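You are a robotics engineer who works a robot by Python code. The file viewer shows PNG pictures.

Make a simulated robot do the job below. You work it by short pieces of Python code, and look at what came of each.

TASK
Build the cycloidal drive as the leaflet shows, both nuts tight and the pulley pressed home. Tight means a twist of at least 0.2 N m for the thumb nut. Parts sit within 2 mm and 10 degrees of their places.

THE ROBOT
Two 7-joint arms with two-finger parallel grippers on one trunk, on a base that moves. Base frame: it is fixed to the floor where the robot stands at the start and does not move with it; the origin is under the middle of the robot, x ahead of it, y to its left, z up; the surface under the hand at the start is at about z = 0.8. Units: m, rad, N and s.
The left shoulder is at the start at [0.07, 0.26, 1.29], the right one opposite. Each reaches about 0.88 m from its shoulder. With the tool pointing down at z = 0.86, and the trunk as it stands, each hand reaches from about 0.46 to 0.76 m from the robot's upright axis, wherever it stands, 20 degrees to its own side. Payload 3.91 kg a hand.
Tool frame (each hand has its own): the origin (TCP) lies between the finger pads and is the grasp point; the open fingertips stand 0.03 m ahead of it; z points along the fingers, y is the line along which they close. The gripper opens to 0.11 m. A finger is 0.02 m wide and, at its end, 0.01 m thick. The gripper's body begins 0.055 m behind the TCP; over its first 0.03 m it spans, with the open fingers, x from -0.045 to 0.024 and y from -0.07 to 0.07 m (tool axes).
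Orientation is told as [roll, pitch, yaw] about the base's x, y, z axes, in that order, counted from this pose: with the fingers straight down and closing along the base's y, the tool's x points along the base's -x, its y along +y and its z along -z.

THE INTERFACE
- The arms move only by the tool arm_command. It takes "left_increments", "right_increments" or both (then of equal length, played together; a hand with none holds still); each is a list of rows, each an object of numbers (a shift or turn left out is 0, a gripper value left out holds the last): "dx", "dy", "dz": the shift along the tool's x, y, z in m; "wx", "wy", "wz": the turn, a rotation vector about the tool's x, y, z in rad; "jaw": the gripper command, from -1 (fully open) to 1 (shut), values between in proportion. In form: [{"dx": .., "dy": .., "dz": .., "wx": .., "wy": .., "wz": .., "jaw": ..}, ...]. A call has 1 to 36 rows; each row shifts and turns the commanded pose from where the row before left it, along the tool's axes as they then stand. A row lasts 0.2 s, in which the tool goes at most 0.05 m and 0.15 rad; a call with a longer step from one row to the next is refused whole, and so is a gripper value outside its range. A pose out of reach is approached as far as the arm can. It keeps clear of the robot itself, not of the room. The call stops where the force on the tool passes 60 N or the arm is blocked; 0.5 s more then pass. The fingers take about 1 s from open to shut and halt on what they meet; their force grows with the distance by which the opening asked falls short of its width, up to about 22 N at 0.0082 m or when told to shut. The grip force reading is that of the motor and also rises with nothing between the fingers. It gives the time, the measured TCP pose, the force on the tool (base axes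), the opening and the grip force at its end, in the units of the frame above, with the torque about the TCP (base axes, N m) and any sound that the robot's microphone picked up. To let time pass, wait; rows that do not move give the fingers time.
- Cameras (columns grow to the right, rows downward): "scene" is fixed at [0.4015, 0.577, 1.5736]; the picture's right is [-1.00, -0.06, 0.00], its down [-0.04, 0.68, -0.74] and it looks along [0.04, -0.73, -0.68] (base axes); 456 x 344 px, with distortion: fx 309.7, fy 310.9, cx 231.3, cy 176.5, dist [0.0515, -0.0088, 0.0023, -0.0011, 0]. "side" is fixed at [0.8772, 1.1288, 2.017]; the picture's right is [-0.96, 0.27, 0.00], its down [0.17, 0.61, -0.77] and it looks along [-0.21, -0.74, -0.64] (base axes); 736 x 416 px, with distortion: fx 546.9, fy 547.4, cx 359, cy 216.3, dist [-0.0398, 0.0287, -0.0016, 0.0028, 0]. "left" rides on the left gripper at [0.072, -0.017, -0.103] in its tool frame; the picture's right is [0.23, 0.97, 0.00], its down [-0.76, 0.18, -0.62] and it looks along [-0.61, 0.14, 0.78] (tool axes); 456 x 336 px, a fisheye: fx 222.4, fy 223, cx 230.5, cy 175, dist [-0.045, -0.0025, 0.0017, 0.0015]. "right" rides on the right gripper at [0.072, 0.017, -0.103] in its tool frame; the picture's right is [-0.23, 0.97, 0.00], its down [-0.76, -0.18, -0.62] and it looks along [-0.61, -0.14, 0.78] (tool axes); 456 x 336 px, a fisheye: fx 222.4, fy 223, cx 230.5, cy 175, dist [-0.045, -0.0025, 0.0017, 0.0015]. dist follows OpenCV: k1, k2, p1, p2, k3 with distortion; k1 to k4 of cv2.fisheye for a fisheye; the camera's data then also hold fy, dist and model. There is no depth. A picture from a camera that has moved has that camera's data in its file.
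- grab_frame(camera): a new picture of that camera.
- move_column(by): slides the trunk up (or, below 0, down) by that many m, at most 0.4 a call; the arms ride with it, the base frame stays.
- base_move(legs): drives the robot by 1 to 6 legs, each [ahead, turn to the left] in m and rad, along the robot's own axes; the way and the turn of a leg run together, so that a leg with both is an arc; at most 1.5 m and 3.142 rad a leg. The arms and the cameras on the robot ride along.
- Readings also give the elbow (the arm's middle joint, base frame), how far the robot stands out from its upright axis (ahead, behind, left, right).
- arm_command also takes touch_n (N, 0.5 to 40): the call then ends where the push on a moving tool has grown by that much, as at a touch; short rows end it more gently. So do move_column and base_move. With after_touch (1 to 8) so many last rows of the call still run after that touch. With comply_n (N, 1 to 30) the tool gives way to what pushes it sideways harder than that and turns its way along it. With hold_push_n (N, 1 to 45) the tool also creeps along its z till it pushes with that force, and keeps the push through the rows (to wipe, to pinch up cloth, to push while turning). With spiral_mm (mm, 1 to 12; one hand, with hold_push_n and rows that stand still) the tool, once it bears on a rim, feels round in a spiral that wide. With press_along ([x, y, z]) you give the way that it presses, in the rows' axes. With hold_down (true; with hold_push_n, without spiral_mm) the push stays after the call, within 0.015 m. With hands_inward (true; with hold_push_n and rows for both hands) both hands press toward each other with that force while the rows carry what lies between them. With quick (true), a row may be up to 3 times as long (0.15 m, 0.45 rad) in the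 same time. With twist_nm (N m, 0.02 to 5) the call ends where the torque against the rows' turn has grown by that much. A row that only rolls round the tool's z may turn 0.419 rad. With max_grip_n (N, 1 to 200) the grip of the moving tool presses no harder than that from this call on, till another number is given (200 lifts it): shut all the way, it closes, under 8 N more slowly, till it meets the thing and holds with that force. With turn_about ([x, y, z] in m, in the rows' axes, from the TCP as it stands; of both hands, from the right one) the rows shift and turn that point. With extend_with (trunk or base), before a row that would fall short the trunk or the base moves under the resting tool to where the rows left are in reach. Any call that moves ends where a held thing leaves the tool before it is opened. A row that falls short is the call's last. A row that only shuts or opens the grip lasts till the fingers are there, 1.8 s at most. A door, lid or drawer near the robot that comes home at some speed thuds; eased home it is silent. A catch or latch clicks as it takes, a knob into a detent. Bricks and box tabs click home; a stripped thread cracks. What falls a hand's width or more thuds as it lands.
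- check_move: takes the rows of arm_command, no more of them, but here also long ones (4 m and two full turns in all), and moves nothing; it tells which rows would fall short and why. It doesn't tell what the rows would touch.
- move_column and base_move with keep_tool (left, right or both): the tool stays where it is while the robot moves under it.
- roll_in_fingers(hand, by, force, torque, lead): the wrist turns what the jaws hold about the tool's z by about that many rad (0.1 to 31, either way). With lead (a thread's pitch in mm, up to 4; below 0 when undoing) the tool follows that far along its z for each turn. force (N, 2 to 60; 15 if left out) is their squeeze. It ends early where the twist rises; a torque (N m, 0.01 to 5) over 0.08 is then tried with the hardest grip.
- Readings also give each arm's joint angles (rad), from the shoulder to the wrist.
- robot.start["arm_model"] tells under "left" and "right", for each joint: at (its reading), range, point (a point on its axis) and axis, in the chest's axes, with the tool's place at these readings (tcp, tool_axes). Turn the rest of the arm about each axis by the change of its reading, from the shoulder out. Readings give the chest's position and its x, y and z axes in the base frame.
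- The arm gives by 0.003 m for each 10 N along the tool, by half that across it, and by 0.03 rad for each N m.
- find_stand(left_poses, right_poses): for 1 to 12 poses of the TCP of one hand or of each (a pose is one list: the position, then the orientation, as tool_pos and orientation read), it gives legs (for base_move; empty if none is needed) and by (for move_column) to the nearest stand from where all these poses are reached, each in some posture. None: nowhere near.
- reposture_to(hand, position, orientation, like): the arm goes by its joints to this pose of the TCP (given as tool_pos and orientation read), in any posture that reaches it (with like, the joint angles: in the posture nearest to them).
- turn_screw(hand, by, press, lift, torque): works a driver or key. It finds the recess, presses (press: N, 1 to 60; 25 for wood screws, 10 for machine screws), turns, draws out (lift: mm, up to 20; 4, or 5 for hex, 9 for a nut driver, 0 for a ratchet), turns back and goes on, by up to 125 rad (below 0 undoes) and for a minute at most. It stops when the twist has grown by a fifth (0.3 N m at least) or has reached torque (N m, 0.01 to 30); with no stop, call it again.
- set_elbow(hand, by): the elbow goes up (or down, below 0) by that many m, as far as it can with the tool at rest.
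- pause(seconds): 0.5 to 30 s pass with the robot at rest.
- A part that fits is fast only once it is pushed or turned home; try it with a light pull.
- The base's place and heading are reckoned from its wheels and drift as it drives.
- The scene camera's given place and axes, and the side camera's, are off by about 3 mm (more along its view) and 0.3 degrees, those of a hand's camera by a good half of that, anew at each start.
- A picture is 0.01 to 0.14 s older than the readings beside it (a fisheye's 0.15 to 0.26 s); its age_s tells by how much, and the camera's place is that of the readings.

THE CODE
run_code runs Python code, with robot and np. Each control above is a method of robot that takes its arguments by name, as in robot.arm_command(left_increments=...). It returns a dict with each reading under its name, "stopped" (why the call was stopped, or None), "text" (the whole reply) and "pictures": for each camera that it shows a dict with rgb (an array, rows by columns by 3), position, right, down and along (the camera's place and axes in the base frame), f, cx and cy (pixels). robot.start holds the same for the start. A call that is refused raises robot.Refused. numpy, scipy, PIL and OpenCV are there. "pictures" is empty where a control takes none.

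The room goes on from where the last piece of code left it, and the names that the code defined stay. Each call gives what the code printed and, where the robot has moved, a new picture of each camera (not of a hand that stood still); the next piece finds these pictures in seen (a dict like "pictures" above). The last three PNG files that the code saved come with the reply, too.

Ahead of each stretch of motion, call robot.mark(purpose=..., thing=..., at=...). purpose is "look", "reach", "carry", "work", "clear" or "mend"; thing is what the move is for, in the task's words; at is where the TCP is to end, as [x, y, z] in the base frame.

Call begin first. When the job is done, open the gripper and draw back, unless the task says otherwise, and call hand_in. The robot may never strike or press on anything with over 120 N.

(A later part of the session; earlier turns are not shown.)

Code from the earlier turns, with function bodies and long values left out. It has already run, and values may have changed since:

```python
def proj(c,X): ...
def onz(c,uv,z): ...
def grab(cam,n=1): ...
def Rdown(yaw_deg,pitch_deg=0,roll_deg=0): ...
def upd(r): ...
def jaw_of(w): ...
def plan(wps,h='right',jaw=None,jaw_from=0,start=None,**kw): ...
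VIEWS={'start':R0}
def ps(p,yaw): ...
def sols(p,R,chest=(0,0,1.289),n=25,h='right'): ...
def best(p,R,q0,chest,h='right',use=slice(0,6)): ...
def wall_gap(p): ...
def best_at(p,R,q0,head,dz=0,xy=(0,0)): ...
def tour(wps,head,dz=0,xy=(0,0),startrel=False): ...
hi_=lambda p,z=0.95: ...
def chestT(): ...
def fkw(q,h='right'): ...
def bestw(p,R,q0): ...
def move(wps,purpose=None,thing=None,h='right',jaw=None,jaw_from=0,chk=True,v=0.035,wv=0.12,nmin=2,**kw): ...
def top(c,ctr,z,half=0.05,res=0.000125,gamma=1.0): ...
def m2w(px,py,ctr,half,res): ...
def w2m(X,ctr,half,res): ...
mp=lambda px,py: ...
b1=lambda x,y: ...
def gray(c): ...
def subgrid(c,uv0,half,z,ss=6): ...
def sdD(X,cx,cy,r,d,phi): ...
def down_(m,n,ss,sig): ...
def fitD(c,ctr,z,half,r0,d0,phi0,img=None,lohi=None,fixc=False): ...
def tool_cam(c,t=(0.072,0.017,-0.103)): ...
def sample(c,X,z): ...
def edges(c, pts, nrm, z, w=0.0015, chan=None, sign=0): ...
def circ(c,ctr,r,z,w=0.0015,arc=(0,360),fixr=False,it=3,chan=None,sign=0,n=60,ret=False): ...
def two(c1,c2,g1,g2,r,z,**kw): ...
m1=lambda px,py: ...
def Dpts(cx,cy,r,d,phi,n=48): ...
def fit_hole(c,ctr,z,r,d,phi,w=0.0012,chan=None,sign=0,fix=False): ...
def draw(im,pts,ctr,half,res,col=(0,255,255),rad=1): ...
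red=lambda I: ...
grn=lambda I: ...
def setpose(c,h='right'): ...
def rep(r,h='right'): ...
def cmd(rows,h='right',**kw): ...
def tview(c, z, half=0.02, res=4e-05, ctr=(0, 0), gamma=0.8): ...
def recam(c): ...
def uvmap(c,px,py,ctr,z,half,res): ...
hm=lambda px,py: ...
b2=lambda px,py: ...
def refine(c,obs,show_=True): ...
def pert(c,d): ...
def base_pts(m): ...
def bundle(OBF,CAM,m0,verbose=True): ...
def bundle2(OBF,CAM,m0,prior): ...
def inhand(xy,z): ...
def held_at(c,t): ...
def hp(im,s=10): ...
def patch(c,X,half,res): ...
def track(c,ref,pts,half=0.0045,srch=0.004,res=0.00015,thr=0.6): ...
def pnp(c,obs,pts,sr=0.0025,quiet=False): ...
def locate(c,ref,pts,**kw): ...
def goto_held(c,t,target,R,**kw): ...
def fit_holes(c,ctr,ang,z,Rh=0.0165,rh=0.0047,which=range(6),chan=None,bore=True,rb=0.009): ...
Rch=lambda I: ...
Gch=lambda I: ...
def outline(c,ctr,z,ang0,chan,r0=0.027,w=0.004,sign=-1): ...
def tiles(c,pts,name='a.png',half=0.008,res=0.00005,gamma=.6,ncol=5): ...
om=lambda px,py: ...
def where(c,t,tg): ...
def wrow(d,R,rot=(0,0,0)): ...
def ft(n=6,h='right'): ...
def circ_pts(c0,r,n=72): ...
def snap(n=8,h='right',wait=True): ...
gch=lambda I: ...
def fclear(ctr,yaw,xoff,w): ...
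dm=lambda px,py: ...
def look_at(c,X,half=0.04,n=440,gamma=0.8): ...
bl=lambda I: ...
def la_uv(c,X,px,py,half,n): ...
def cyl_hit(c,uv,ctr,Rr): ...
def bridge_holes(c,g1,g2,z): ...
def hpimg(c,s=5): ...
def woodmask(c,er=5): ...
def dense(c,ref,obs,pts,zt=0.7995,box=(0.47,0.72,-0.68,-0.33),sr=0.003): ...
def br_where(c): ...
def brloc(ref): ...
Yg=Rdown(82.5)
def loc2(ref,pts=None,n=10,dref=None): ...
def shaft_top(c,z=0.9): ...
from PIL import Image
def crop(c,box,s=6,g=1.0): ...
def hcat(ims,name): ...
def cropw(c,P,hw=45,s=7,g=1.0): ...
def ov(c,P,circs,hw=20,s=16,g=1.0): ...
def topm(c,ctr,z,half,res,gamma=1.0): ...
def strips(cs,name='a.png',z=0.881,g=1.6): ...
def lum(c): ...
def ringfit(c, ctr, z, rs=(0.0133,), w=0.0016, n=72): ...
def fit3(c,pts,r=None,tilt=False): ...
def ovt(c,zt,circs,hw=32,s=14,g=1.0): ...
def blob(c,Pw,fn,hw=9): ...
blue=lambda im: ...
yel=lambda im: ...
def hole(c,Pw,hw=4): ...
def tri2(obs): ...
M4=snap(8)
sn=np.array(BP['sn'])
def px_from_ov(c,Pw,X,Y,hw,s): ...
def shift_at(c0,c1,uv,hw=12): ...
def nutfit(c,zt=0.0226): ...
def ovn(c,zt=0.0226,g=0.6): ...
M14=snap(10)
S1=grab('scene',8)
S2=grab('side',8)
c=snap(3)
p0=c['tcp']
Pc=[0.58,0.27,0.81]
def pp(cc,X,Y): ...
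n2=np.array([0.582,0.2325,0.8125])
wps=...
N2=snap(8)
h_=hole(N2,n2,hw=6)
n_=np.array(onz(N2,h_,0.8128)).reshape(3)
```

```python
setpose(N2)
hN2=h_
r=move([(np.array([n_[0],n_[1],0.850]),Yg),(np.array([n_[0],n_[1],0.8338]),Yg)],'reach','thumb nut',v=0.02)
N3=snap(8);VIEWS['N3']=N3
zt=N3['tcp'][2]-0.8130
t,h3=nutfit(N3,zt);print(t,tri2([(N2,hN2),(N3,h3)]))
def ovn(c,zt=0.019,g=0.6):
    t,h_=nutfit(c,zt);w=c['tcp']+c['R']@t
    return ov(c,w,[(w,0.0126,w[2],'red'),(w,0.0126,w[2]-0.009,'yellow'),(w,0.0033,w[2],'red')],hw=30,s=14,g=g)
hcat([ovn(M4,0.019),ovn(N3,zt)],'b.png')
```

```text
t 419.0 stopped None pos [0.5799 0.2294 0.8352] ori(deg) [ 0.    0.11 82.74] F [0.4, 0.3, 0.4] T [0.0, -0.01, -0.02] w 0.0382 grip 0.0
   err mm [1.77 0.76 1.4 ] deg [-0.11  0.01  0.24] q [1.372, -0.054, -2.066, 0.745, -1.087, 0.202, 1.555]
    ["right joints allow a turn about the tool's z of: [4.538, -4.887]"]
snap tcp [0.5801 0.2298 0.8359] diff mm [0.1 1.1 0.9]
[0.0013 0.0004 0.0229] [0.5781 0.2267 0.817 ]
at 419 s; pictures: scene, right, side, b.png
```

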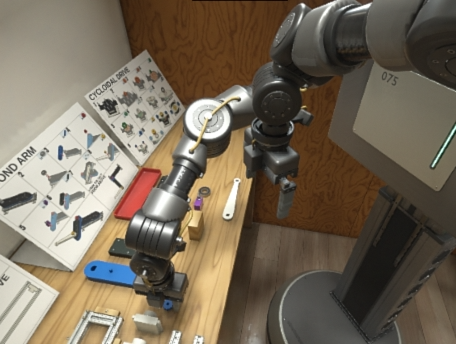

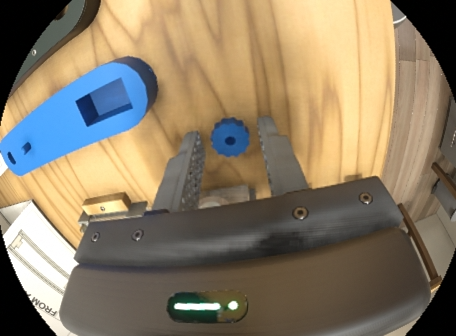

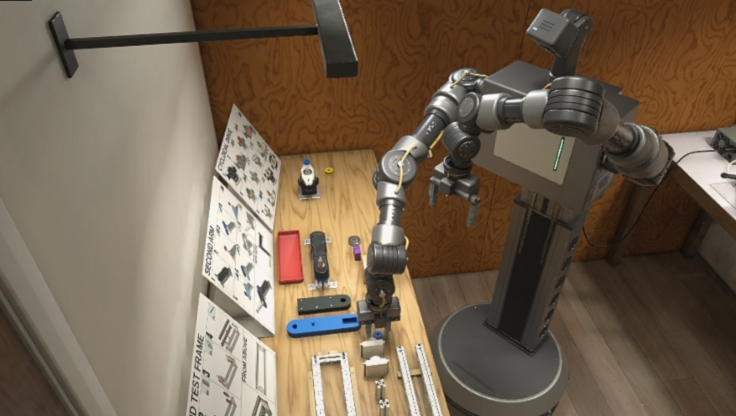

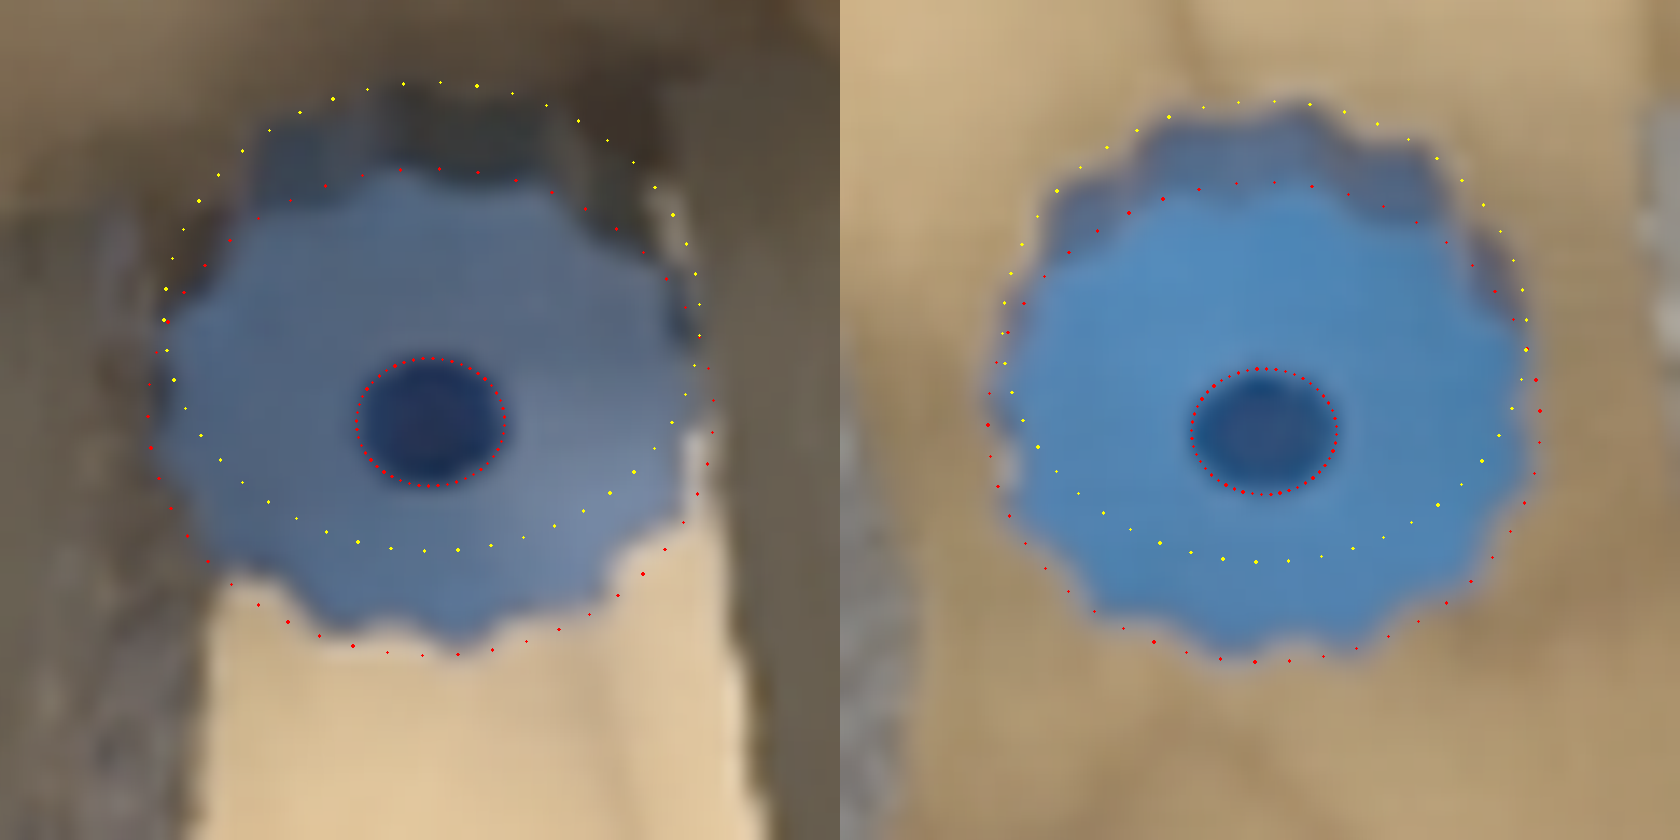

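```python
R=N3['R']
d=R@np.array([0.0017,0.0005,0.0016])
robot.mark(purpose='reach',thing='thumb nut',at=list(N3['tcp']+d))
a=wrow(d/2,R)
r=cmd([a,dict(a),{'jaw':1}])
N4=snap(8);VIEWS['N4']=N4
for zt in (0.019,0.020,0.021): print(nutfit(N4,zt))
hcat([ovn(M4,0.019),ovn(N4,0.020)],'b.png')
```

```text
t 420.6 stopped None pos [0.5797 0.2283 0.8342] ori(deg) [-0.11  0.   82.68] F [0.3, 0.3, 0.4] T [0.04, -0.02, -0.01] w 0.0248 grip 21.8
    ["right joints allow a turn about the tool's z of: [4.538, -4.887]"]
snap tcp [0.5796 0.228  0.834 ] diff mm [-0.2 -0.6 -0.4]
(array([0.001 , 0.0002, 0.019 ]), array([229.5928, 143.9959]))
(array([0.0004, 0.    , 0.02  ]), array([229.5928, 143.9959]))
(array([-0.0001, -0.0001,  0.021 ]), array([229.5928, 143.9959]))
at 421 s; pictures: scene, right, side, b.png
```

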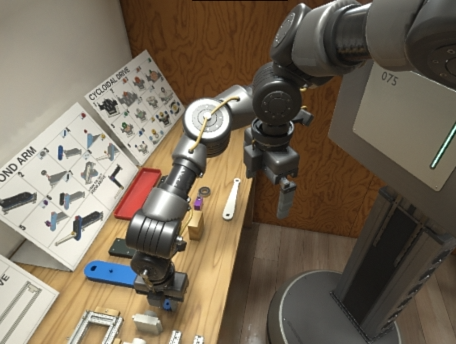

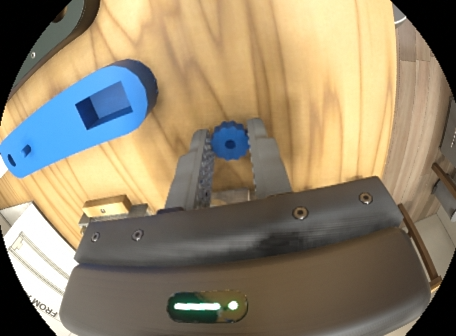

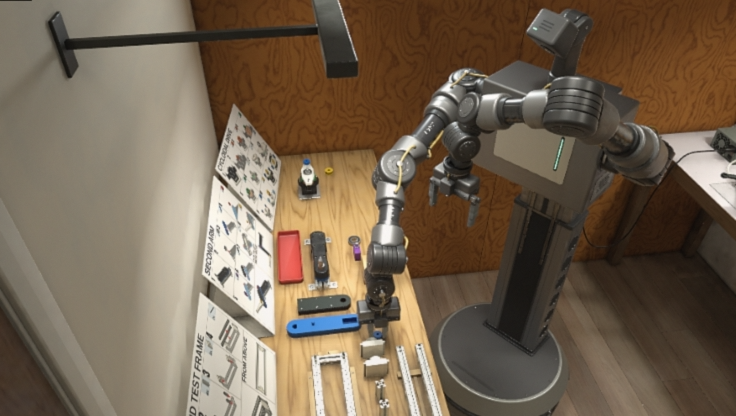

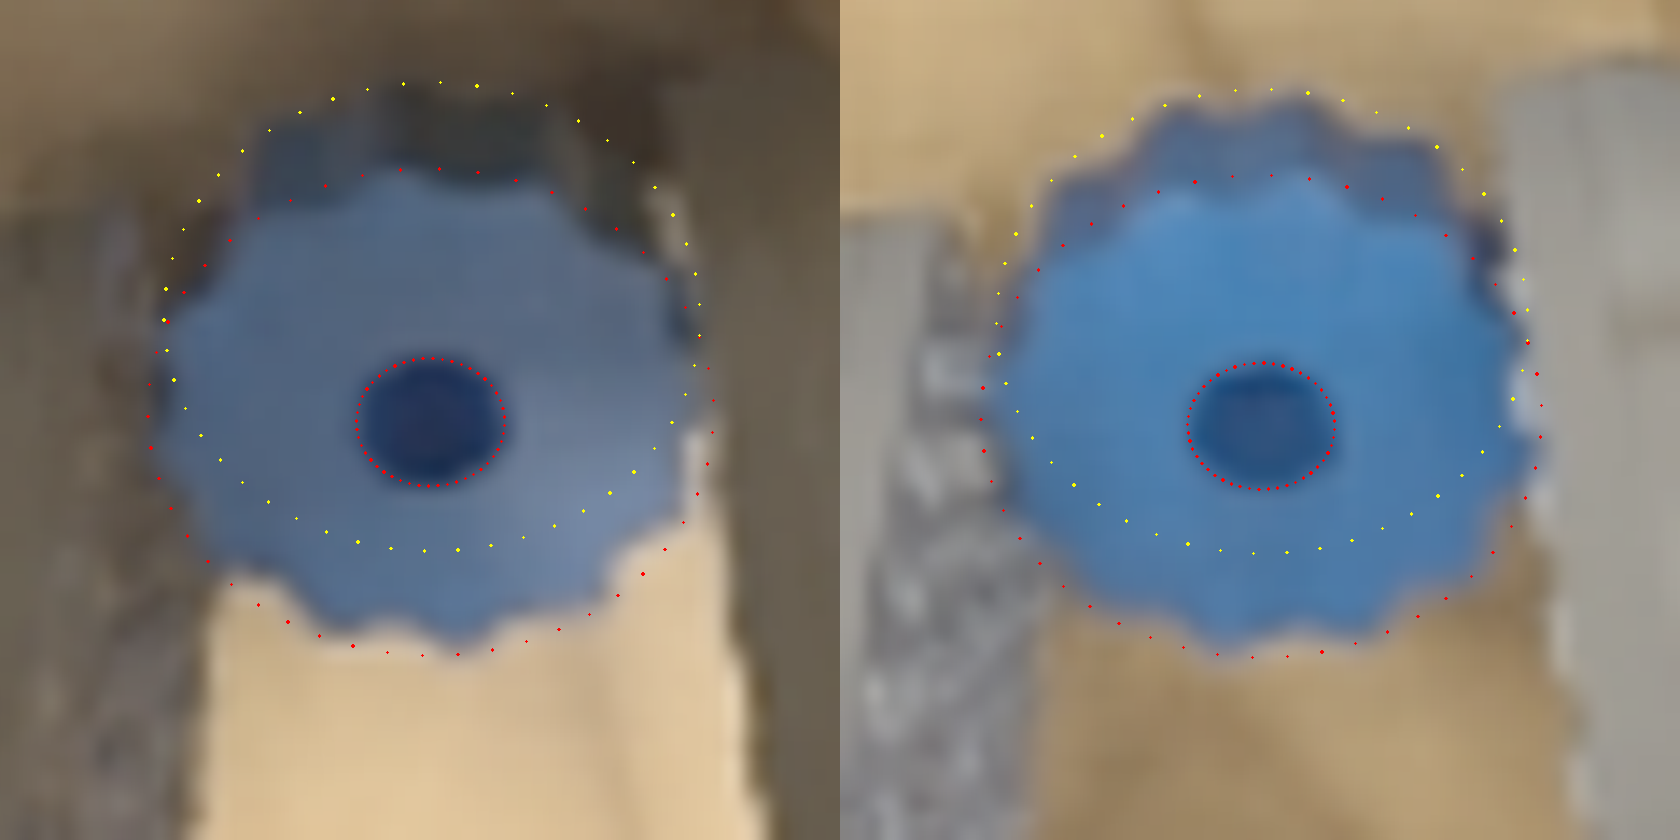

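```python
nu_t=np.array([0.0004,0.0,0.0336])
setpose(N4);p0=N4['tcp']
tg=np.array([sn[0]+0.001,sn[1],0.961])
wps=[(np.array([p0[0],p0[1]-0.003,0.885]),Yg),(np.array([0.582,0.17,0.945]),Yg),(np.array([0.628,-0.33,0.963]),Yg),(tg,Yg)]
r=move(wps,'carry','thumb nut',v=0.045)
N5=snap(10);VIEWS['N5']=N5
print(nutfit(N5,0.020),held_at(N5,nu_t))
hcat([ov(N5,[sn[0],sn[1],0.905],[(sn,0.003,0.894,'red'),(sn,0.0034,0.883,'cyan')],hw=40,s=12,g=1.2),ov(N5,[sn[0],sn[1],0.890],[(sn,0.003,0.894,'red'),(sn,0.0034,0.883,'cyan')],hw=14,s=30,g=2.5)],'b.png')
```

```text
t 425.3 stopped None pos [ 0.639  -0.4265  0.9634] ori(deg) [ 0.06 -0.11 82.79] F [0.9, 0.6, -0.1] T [0.01, -0.02, -0.02] w 0.0248 grip 21.6
   err mm [ 0.98 -1.02  2.4 ] deg [0.12 0.04 0.29] q [1.759, 1.529, -2.019, 1.452, -1.312, 0.038, 0.581]
    ["right joints allow a turn about the tool's z of: [2.269, -3.491]"]
snap tcp [ 0.6386 -0.4265  0.9627] diff mm [-0.5 -1.1 -1.1]
(array([0.0004, 0.0001, 0.02  ]), array([229.624 , 144.0651])) [ 0.6386 -0.4269  0.9291]
at 426 s; pictures: scene, right, side, b.png
```

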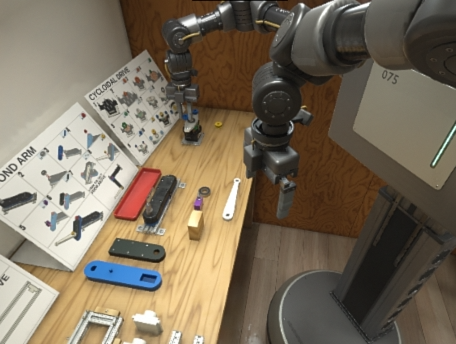

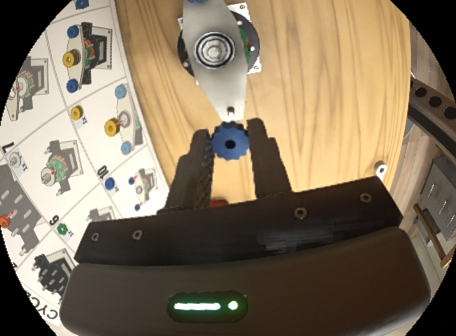

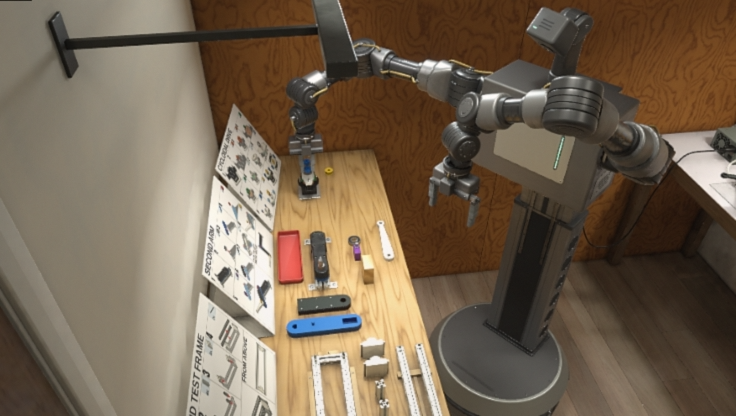

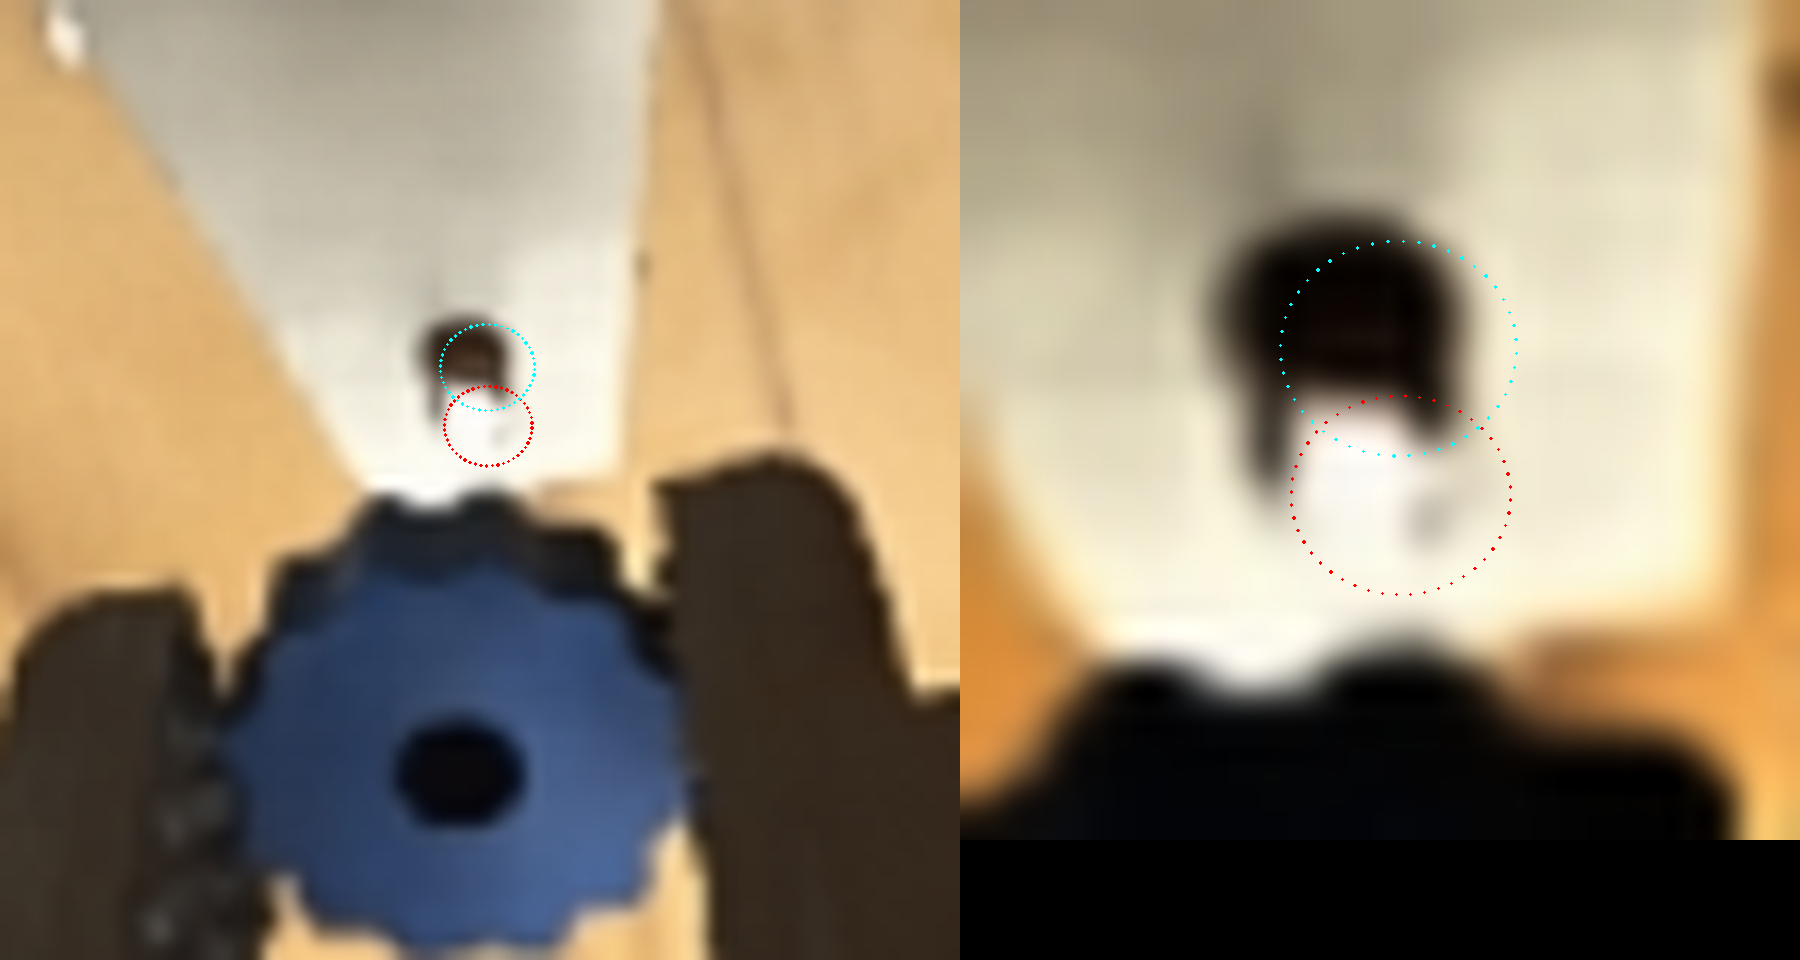

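```python
a=px_from_ov(N5,[sn[0],sn[1],0.890],396,482,14,30)
st=np.array(onz(N5,a,0.895)).reshape(3);print(st,held_at(N5,nu_t))
d=st-held_at(N5,nu_t);d[2]+=0.003;d[0]-=0.0002
setpose(N5)
r=move([(N5['tcp']+np.array([d[0],d[1],-0.014]),Yg),(N5['tcp']+d,Yg)],'carry','thumb nut',v=0.015)
N6=snap(10);VIEWS['N6']=N6
print(held_at(N6,nu_t))
# hand's true shift from the bearing's seal ring and the bridge
for nm,cc in (('N5',N5),('N6',N6)):
    x=np.array([0.6315,-0.4805,0.8885])
    for it in range(3):
        pts=ringfit(cc,x,0.8885,w=0.0012);x,e=fit3(cc,pts)
    print(nm,x,e)
def strip2(cs,ctr,name='a.png',z=0.884,g=1.6):
    ims=[Image.fromarray(np.asarray(top(cc,ctr,z,0.05,0.000125,g)).astype(np.uint8)) for cc in cs]
    W=ims[0].width
    o=Image.new('RGB',(W,len(cs)*420))
    for k,i in enumerate(ims): o.paste(i.crop((0,W//2-210,W,W//2+210)),(0,420*k))
    o.resize((W*2,840*len(cs)),Image.LANCZOS).save(name)
strip2([N5,N6],(0.635,-0.455))
```

```text
[ 0.6379 -0.4267  0.895 ] [ 0.6386 -0.4269  0.9291]
t 427.2 stopped None pos [ 0.6372 -0.4253  0.9301] ori(deg) [ 0.    0.06 82.28] F [0.2, 0.0, -1.0] T [0.02, 0.02, 0.03] w 0.0248 grip 22.0
   err mm [-0.56  0.98 -1.5 ] deg [-0.06  0.01 -0.22] q [1.672, 1.503, -2.059, 1.438, -1.185, 0.056, 0.607]
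    ["right joints allow a turn about the tool's z of: [2.269, -3.491]"]
snap tcp [ 0.638  -0.4254  0.9306] diff mm [ 1.7 -0.1  1. ]
[ 0.638  -0.4258  0.897 ]
N5 [ 0.6314 -0.4811  0.8885  0.      0.      0.0132] 0.07480168552683027
N6 [ 0.6316 -0.481   0.8885  0.      0.      0.0131] 0.05137065623719683
at 428 s; pictures: scene, right, side, a.png
```

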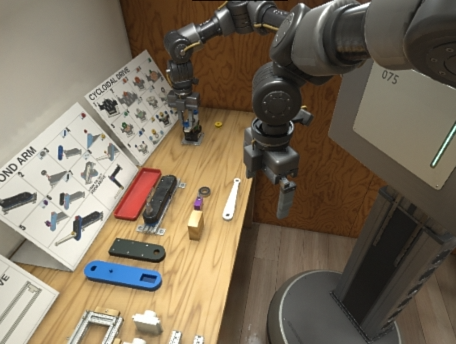

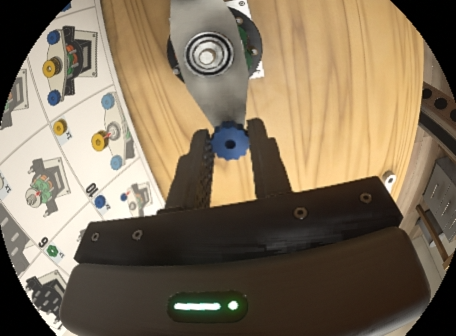

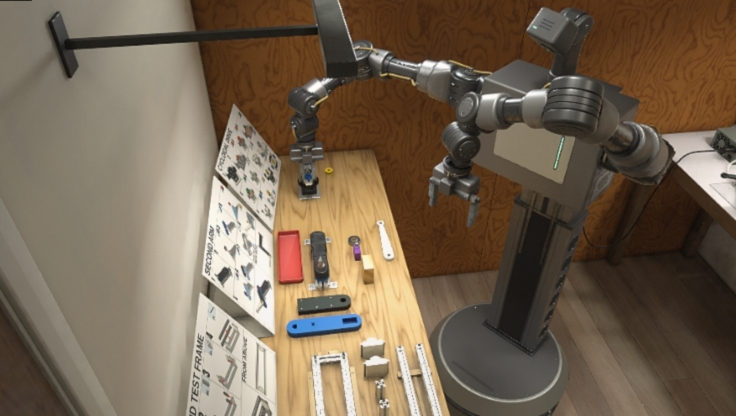

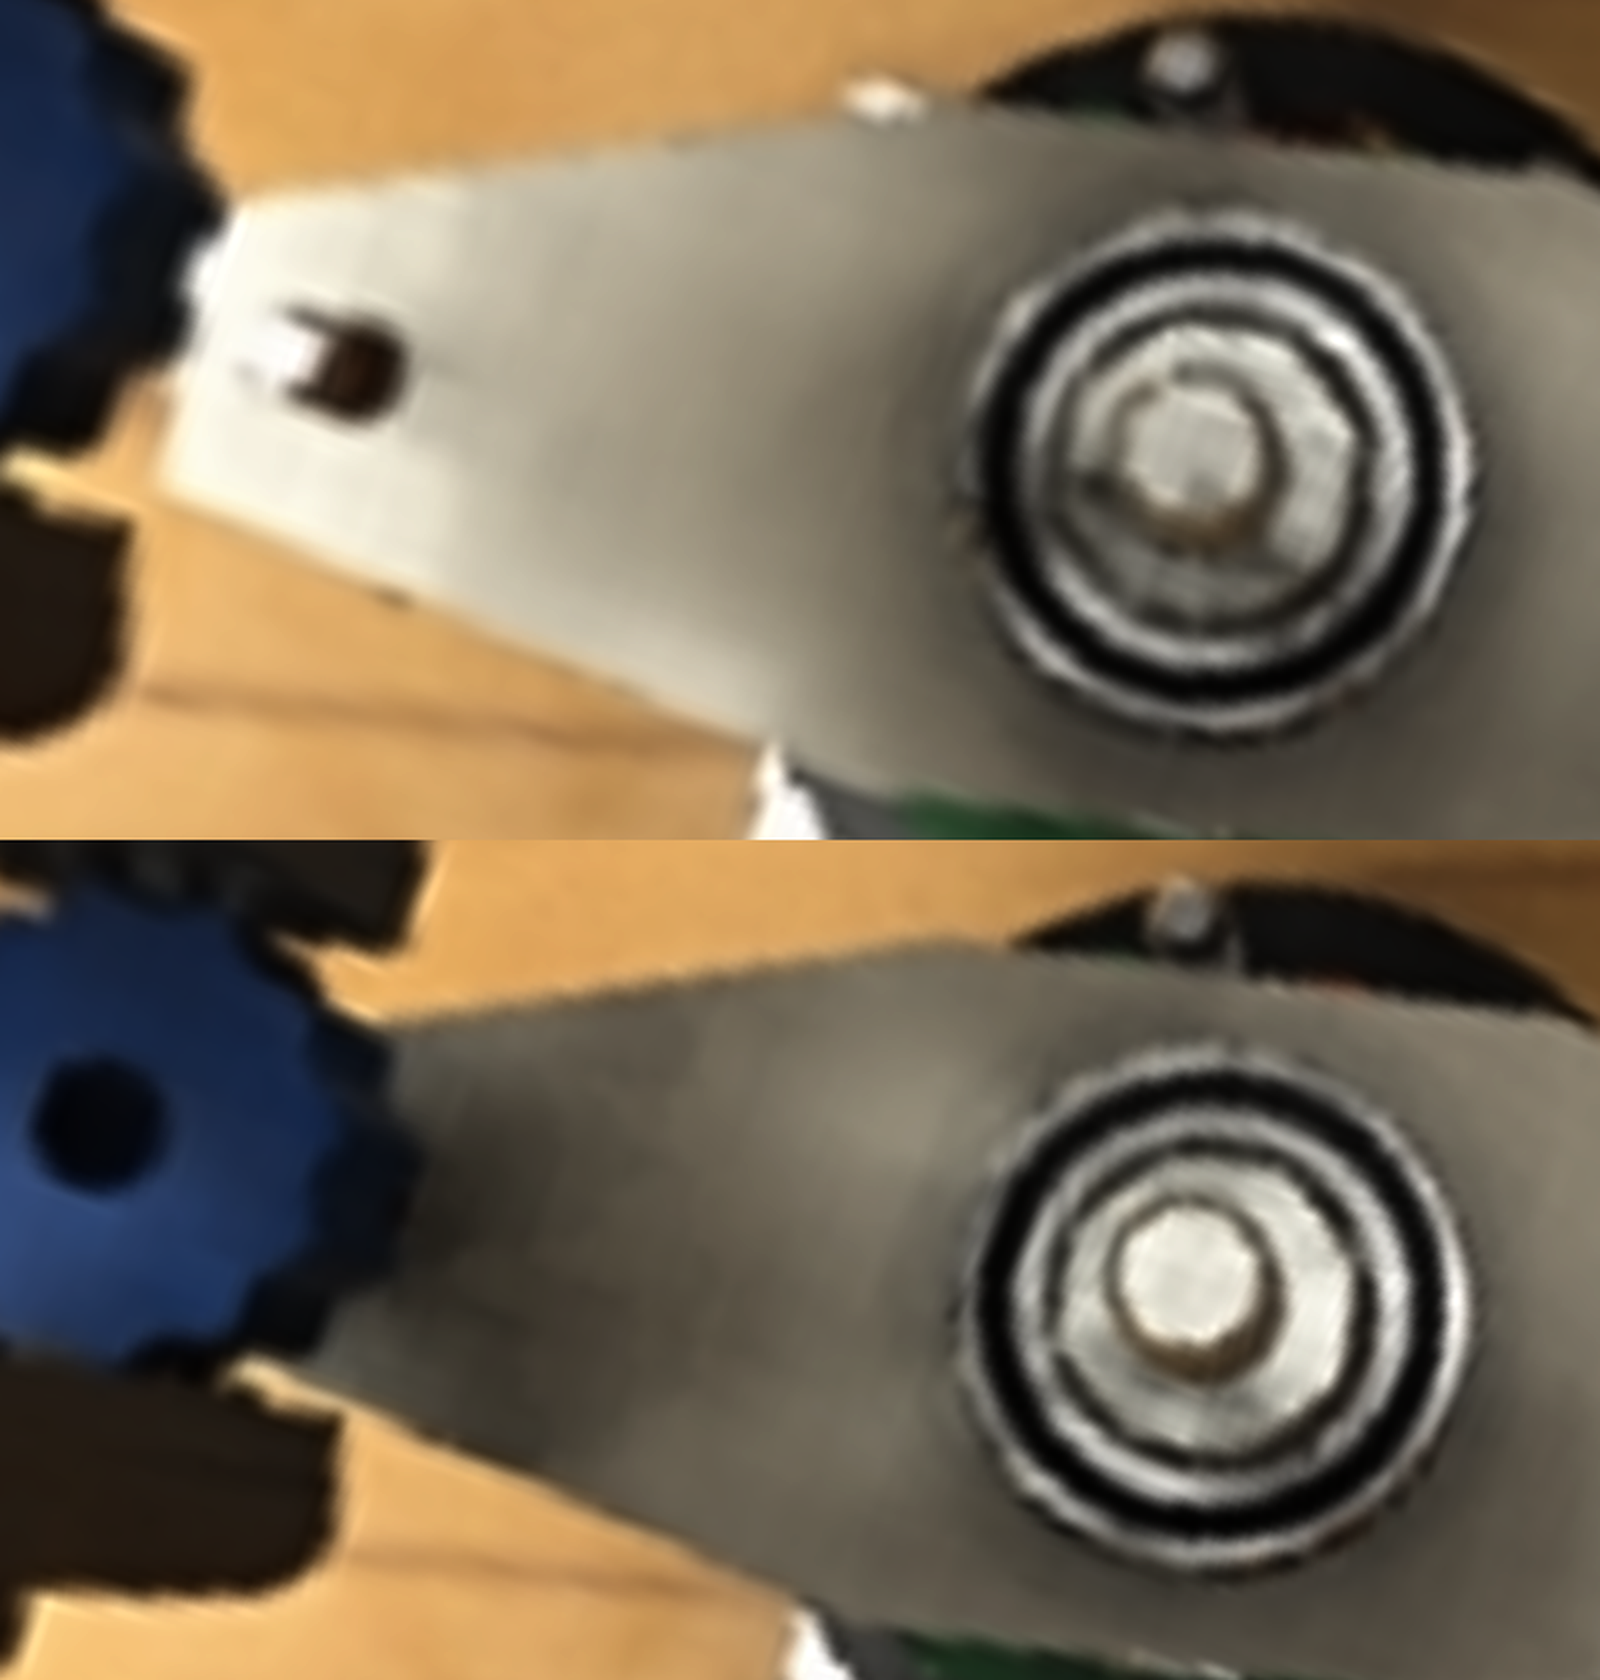

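```python
R=N6['R']
robot.mark(purpose='carry',thing='thumb nut',at=[0.6375,-0.426,0.922])
rows=[wrow(np.array([0.0001,-0.0007,-0.0005]),R),wrow(np.array([0,0,-0.0005]),R)]+[wrow(np.array([0,0,-0.0012]),R) for i in range(10)]
r=cmd(rows,touch_n=3)
ft(6)
N7=snap(10);VIEWS['N7']=N7
def bearing_c(cc,z=0.8885):
    x=np.array([0.6315,-0.4805,z])
    for it in range(3):
        pts=ringfit(cc,x,z,w=0.0012);x,e=fit3(cc,pts)
    return x,e
print(held_at(N7,nu_t),bearing_c(N7),nutfit(N7,0.020))
```

```text
t 429.9 stopped stopped in row 9 (right hand): the force on the tool changed by as much as was asked; the commanded pose now lies on the row's line, as far along as the tool got pos [ 0.6388 -0.4264  0.9243] ori(deg) [ 0.    0.06 82.28] F [-1.4, 1.5, 1.1] T [0.02, 0.01, 0.05] w 0.0248 grip 22.1
    ["right joints allow a turn about the tool's z of: [2.269, -3.491]", "stopped in row 9 (right hand): the force on the tool changed by as much as was asked; the commanded pose now lies on the row's line, as far along as the tool got"]
F [1.0167 2.55   0.5333] T [ 0.045   0.0117 -0.0133] +- [0.0081 0.0037 0.0093]
snap tcp [ 0.6377 -0.4267  0.9237] diff mm [-2.3 -0.5 -1.1]
[ 0.6376 -0.4271  0.8901] (array([ 0.6313, -0.4805,  0.8885,  0.    ,  0.    ,  0.0132]), np.float64(0.049245869980361255)) (array([0.0003, 0.0001, 0.02  ]), array([229.6532, 144.1687]))
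at 434 s; pictures: scene, right, side
```

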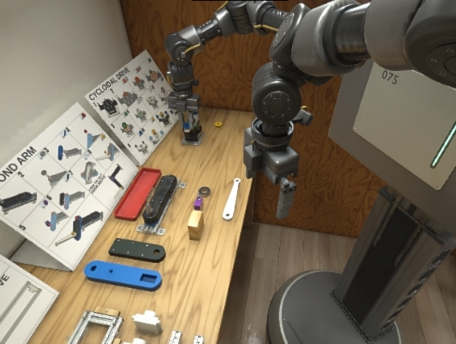

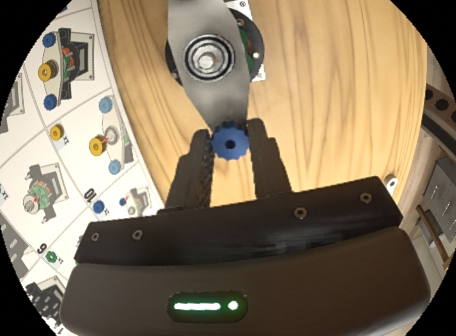

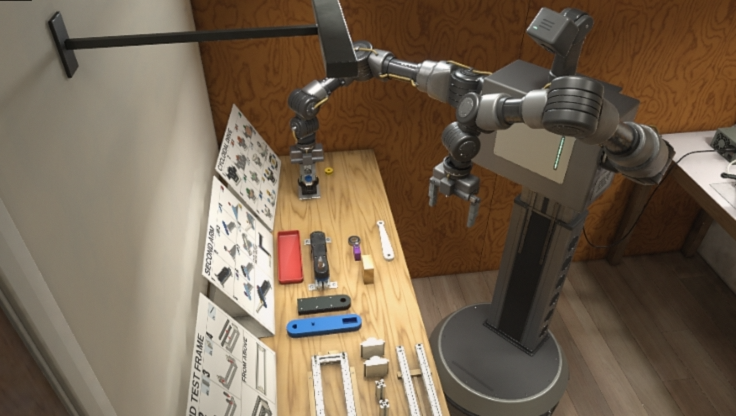

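```python
R=N7['R']
robot.mark(purpose='work',thing='thumb nut',at=[0.6385,-0.426,0.919])
r=cmd([wrow(np.array([0.0001,0.00025,0]),R)]*2+[{'dz':0.0}]*2,hold_push_n=3)
r=robot.roll_in_fingers(hand='right',by=31,force=15,torque=0.3,lead=1.0)
upd(r)
t_=r['text'];print(t_[t_.find('right_tool_pos'):]);print(t_[:100]);print(r['stopped'])
N8=snap(10);VIEWS['N8']=N8
hcat([ovn(M14,0.0205),ovn(N8,0.0205)],'b.png')
```

```text
t 434.4 stopped None pos [ 0.6388 -0.4264  0.9243] ori(deg) [ 0.    0.   82.22] F [-0.9, 0.9, 3.3] T [0.04, 0.01, 0.01] w 0.0248 grip 22.0
    ['right_mean force: [0.31, 0.81, 3.45]', "right joints allow a turn about the tool's z of: [2.269, -3.665]"]
right_tool_pos: [0.6377, -0.4255, 0.9191]
right_orientation: [-0.007, 0.0, -0.49]
right_ft_force: [0.5, -0.3, -0.6]
right_mean force: [-0.3, 0.11, 0.0]
right_torque: [0.0, -0.01, -0.02]
right_width: 0.0398
right_finger_force: 0.0
right_joint angles: [0.431, 1.457, -0.668, 1.379, -1.326, -0.061, 2.449]
right_elbow: [0.4225, -0.4871, 1.2458]
trunk travel left (down, up): [-0.803, 0.137]
robot x, y, heading: [0.0001, 0.0, 0.531]
stands out: [0.442, 0.284, 0.325, 0.742]
chest position: [0.0008, -0.0004, 1.2927]
chest axes: [[0.8637, 0.5039, -0.0001], [-0.5039, 0.8637, 0.0003], [0.0003, -0.0002, 1.0]]
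fingers rolled: 20.769
strokes: 8
time_s: 501.6
left_tool_pos: [0.3613, 0.1399, 1.1525]
left_orientation: [0.0, 0.002, 0.527]
left_ft_
None
snap tcp [ 0.6373 -0.4255  0.9191] diff mm [-1.1  0.3  0. ]
at 502 s; pictures: scene, right, side, b.png
```

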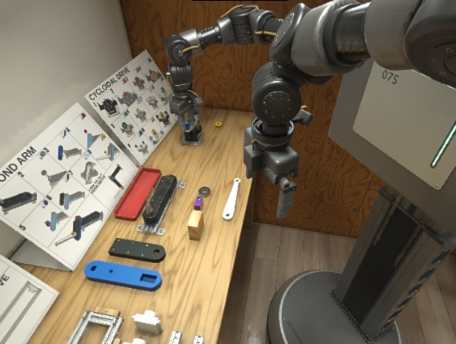

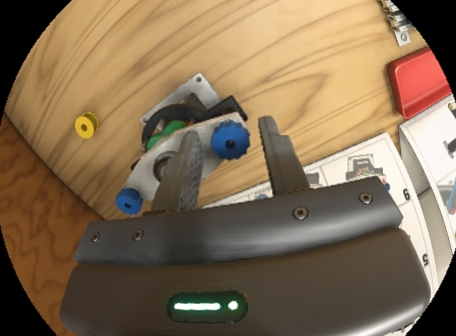

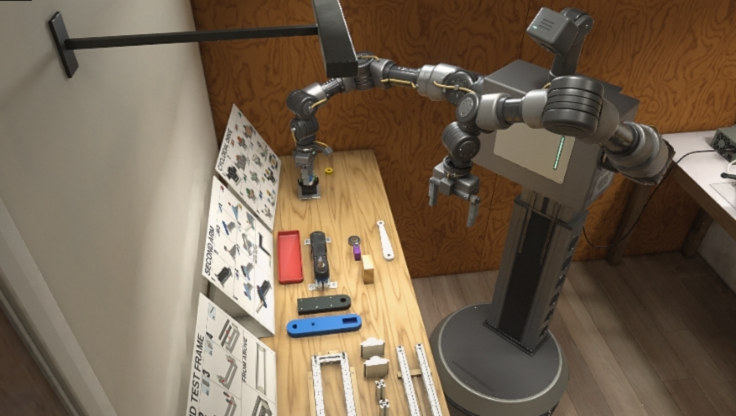

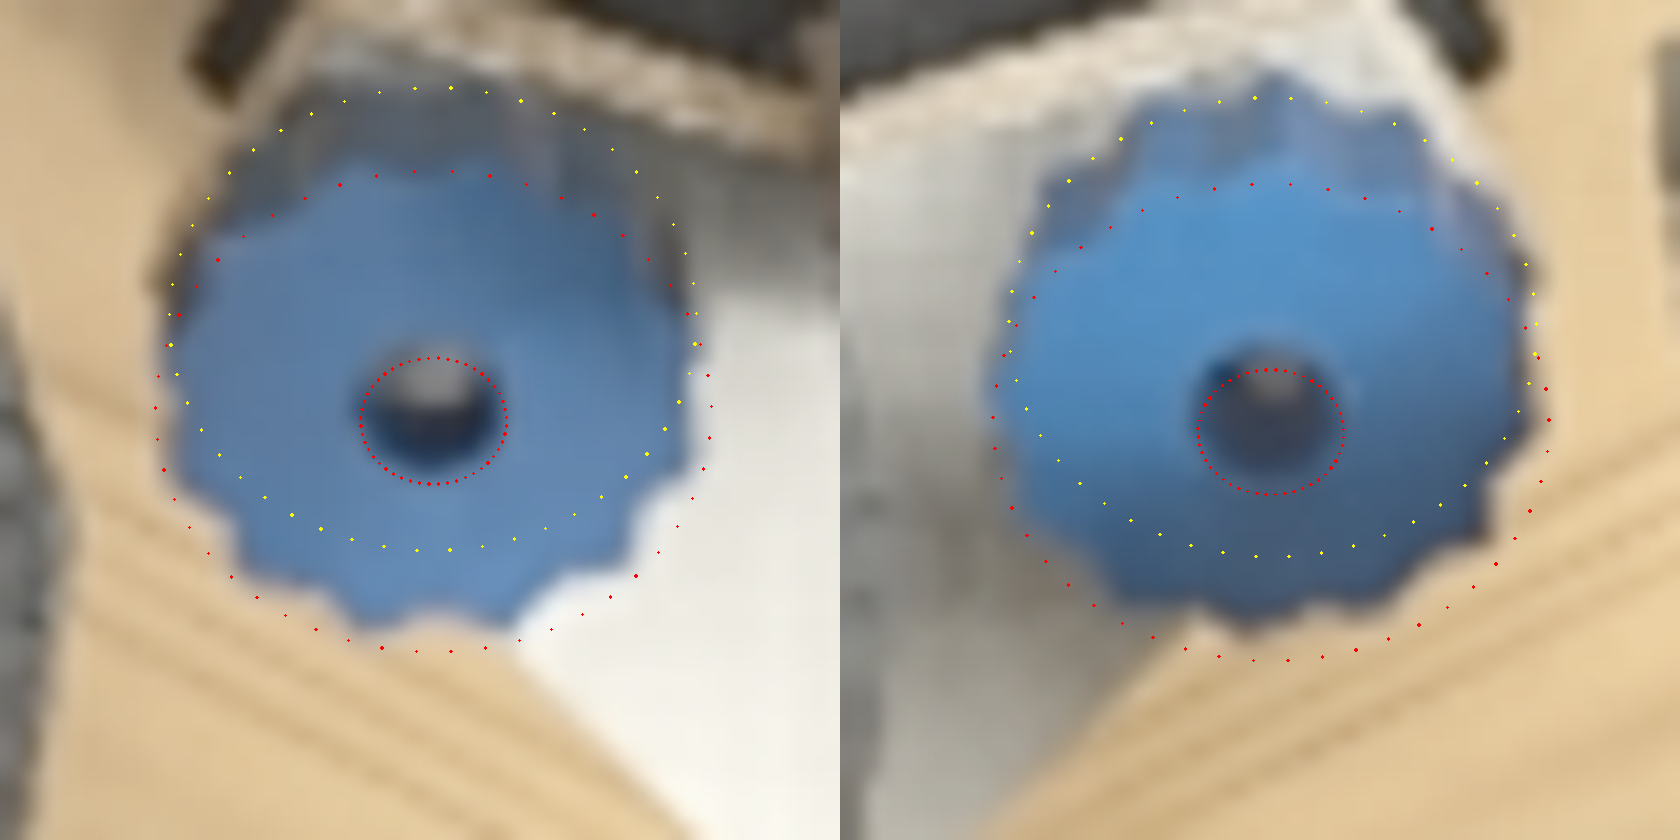

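```python
print(nutfit(N8,0.0205))
robot.mark(purpose='work',thing='thumb nut',at=[0.6377,-0.4255,0.918])
r=robot.roll_in_fingers(hand='right',by=19,force=15,torque=0.3,lead=1.0)
upd(r)
t_=r['text'];print(t_[t_.find('right_tool_pos'):]);print(t_[:100]);print(r['stopped'])
N9=snap(10);VIEWS['N9']=N9
hcat([ovn(M14,0.0205),ovn(N9,0.0205)],'b.png')
```

```text
(array([-0.001 ,  0.0002,  0.0205]), array([230.2809, 145.4316]))
right_tool_pos: [0.6387, -0.4259, 0.9185]
right_orientation: [0.003, 0.009, 0.709]
right_ft_force: [0.2, -0.5, -0.2]
right_mean force: [0.0, 0.23, 0.14]
right_torque: [0.0, -0.02, 0.02]
right_width: 0.0391
right_finger_force: 0.0
right_joint angles: [0.4, 1.44, -0.609, 1.356, -1.353, -0.073, 1.23]
right_elbow: [0.423, -0.4878, 1.2404]
trunk travel left (down, up): [-0.803, 0.137]
robot x, y, heading: [0.0001, 0.0, 0.531]
stands out: [0.442, 0.284, 0.325, 0.749]
chest position: [0.0008, -0.0003, 1.2927]
chest axes: [[0.8637, 0.5039, -0.0001], [-0.5039, 0.8637, 0.0003], [0.0002, -0.0002, 1.0]]
fingers rolled: 4.887
strokes: 4
stopped: the twist at the wrist rose to the torque asked for
time_s: 534.4
left_tool_pos: [0.3613, 0.1399, 1.1525]
left_orientation: [0.0, 0.002, 0.527]
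left_ft_
the twist at the wrist rose to the torque asked for
snap tcp [ 0.6387 -0.4262  0.9184] diff mm [-0.1 -0.5 -0.1]
at 535 s; pictures: scene, right, side, b.png
```

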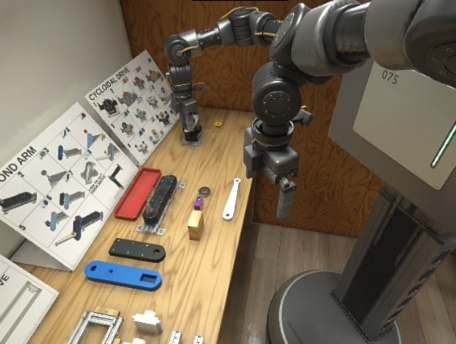

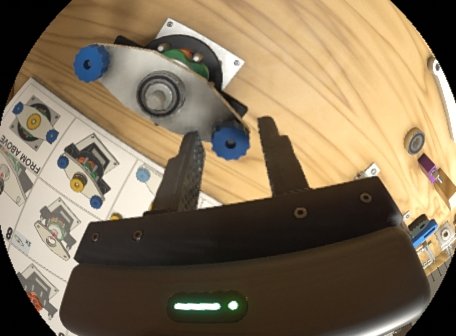

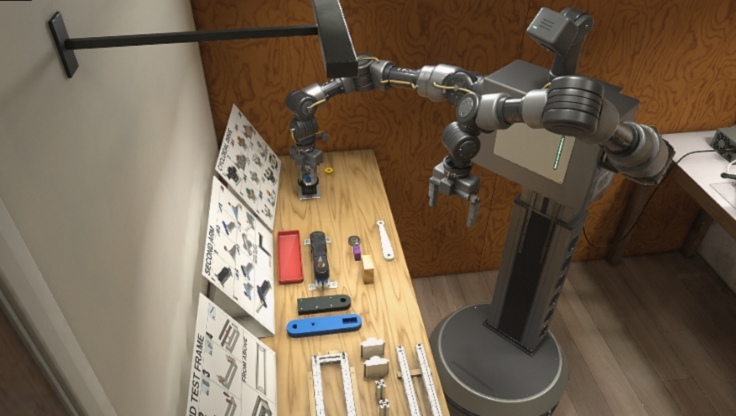

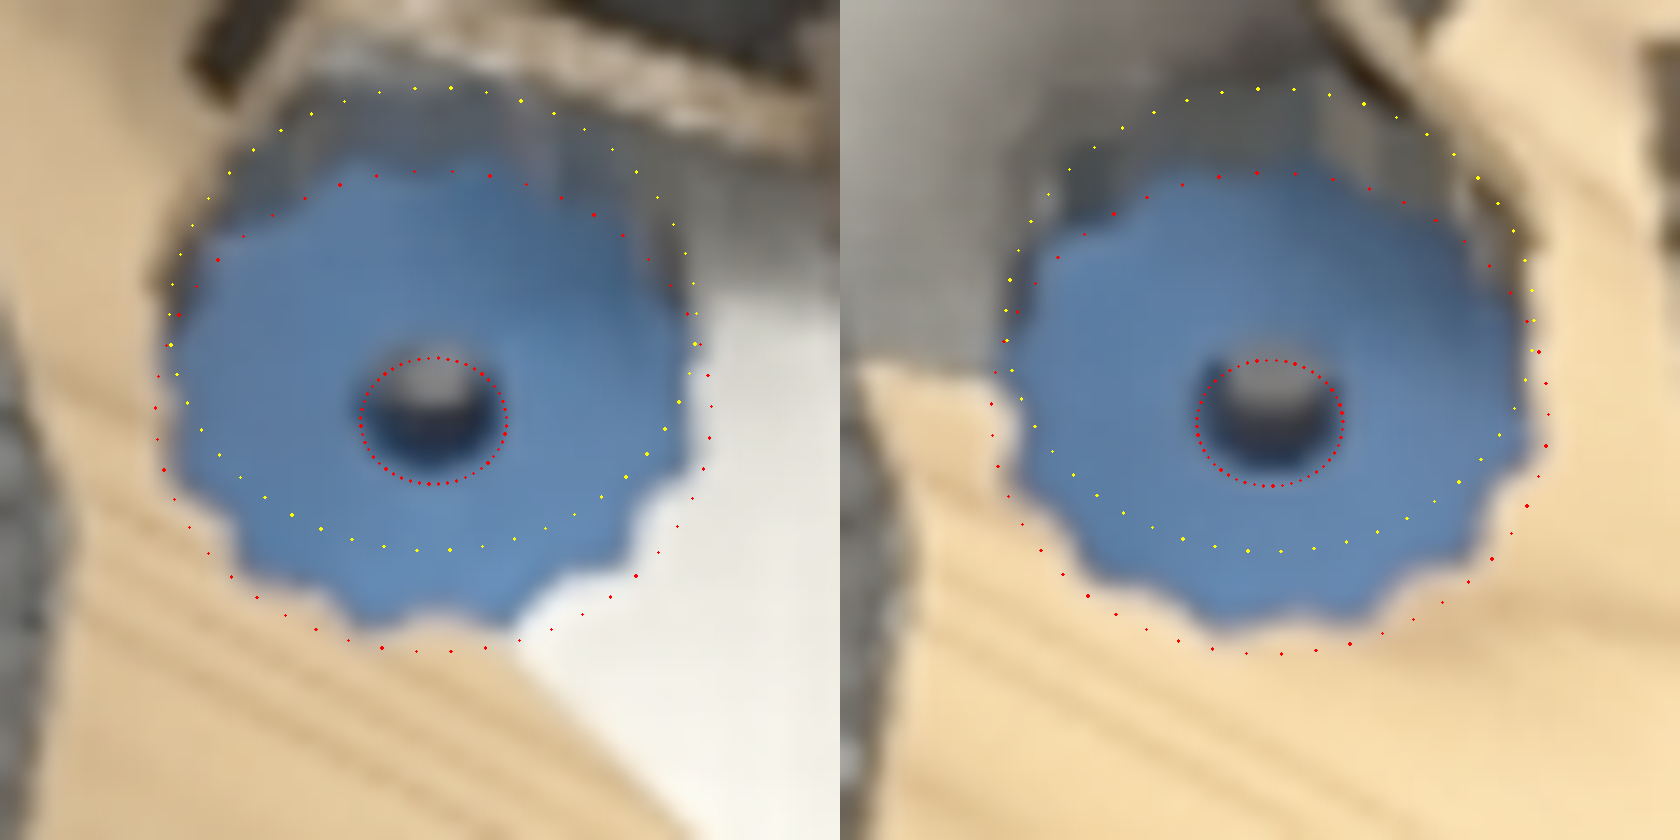

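```python
setpose(N9);p0=N9['tcp'];Y40=Rdown(40)
tg=np.array([0.6238,-0.5352,0.9195])
wps=[(np.array([p0[0],p0[1]-0.002,0.944]),Y40),(np.array([0.631,-0.48,0.948]),Y40),(np.array([tg[0],tg[1]+0.002,0.942]),Y40),(tg,Y40)]
r=move(wps,'reach','thumb nut',v=0.025)
N10=snap(10);VIEWS['N10']=N10
print(nutfit(N10,0.0205+N10['tcp'][2]-0.9187),nutfit(M14,0.0205),nutfit(N9,0.0205))
hcat([ovn(M14,0.0205),ovn(N10,0.0205)],'b.png')
```

```text
t 537.1 stopped None pos [ 0.6218 -0.5364  0.9197] ori(deg) [ 0.    0.11 39.99] F [0.4, 0.1, -0.8] T [-0.03, 0.02, 0.0] w 0.0391 grip 0.1
   err mm [-2.  -1.2  0.2] deg [-0.07  0.09 -0.01] q [0.239, 1.576, -0.728, 1.155, -1.121, 0.194, 1.028]
    ["right joints allow a turn about the tool's z of: [1.92, -4.014]"]
snap tcp [ 0.6223 -0.5359  0.9205] diff mm [1.2 0.3 1. ]
(array([-0.0017, -0.0007,  0.0223]), array([229.2452, 145.185 ])) (array([-0.0011,  0.0002,  0.0205]), array([230.468 , 145.6304])) (array([-0.0005,  0.0002,  0.0205]), array([230.2047, 144.7817]))
at 538 s; pictures: scene, right, side, b.png
```

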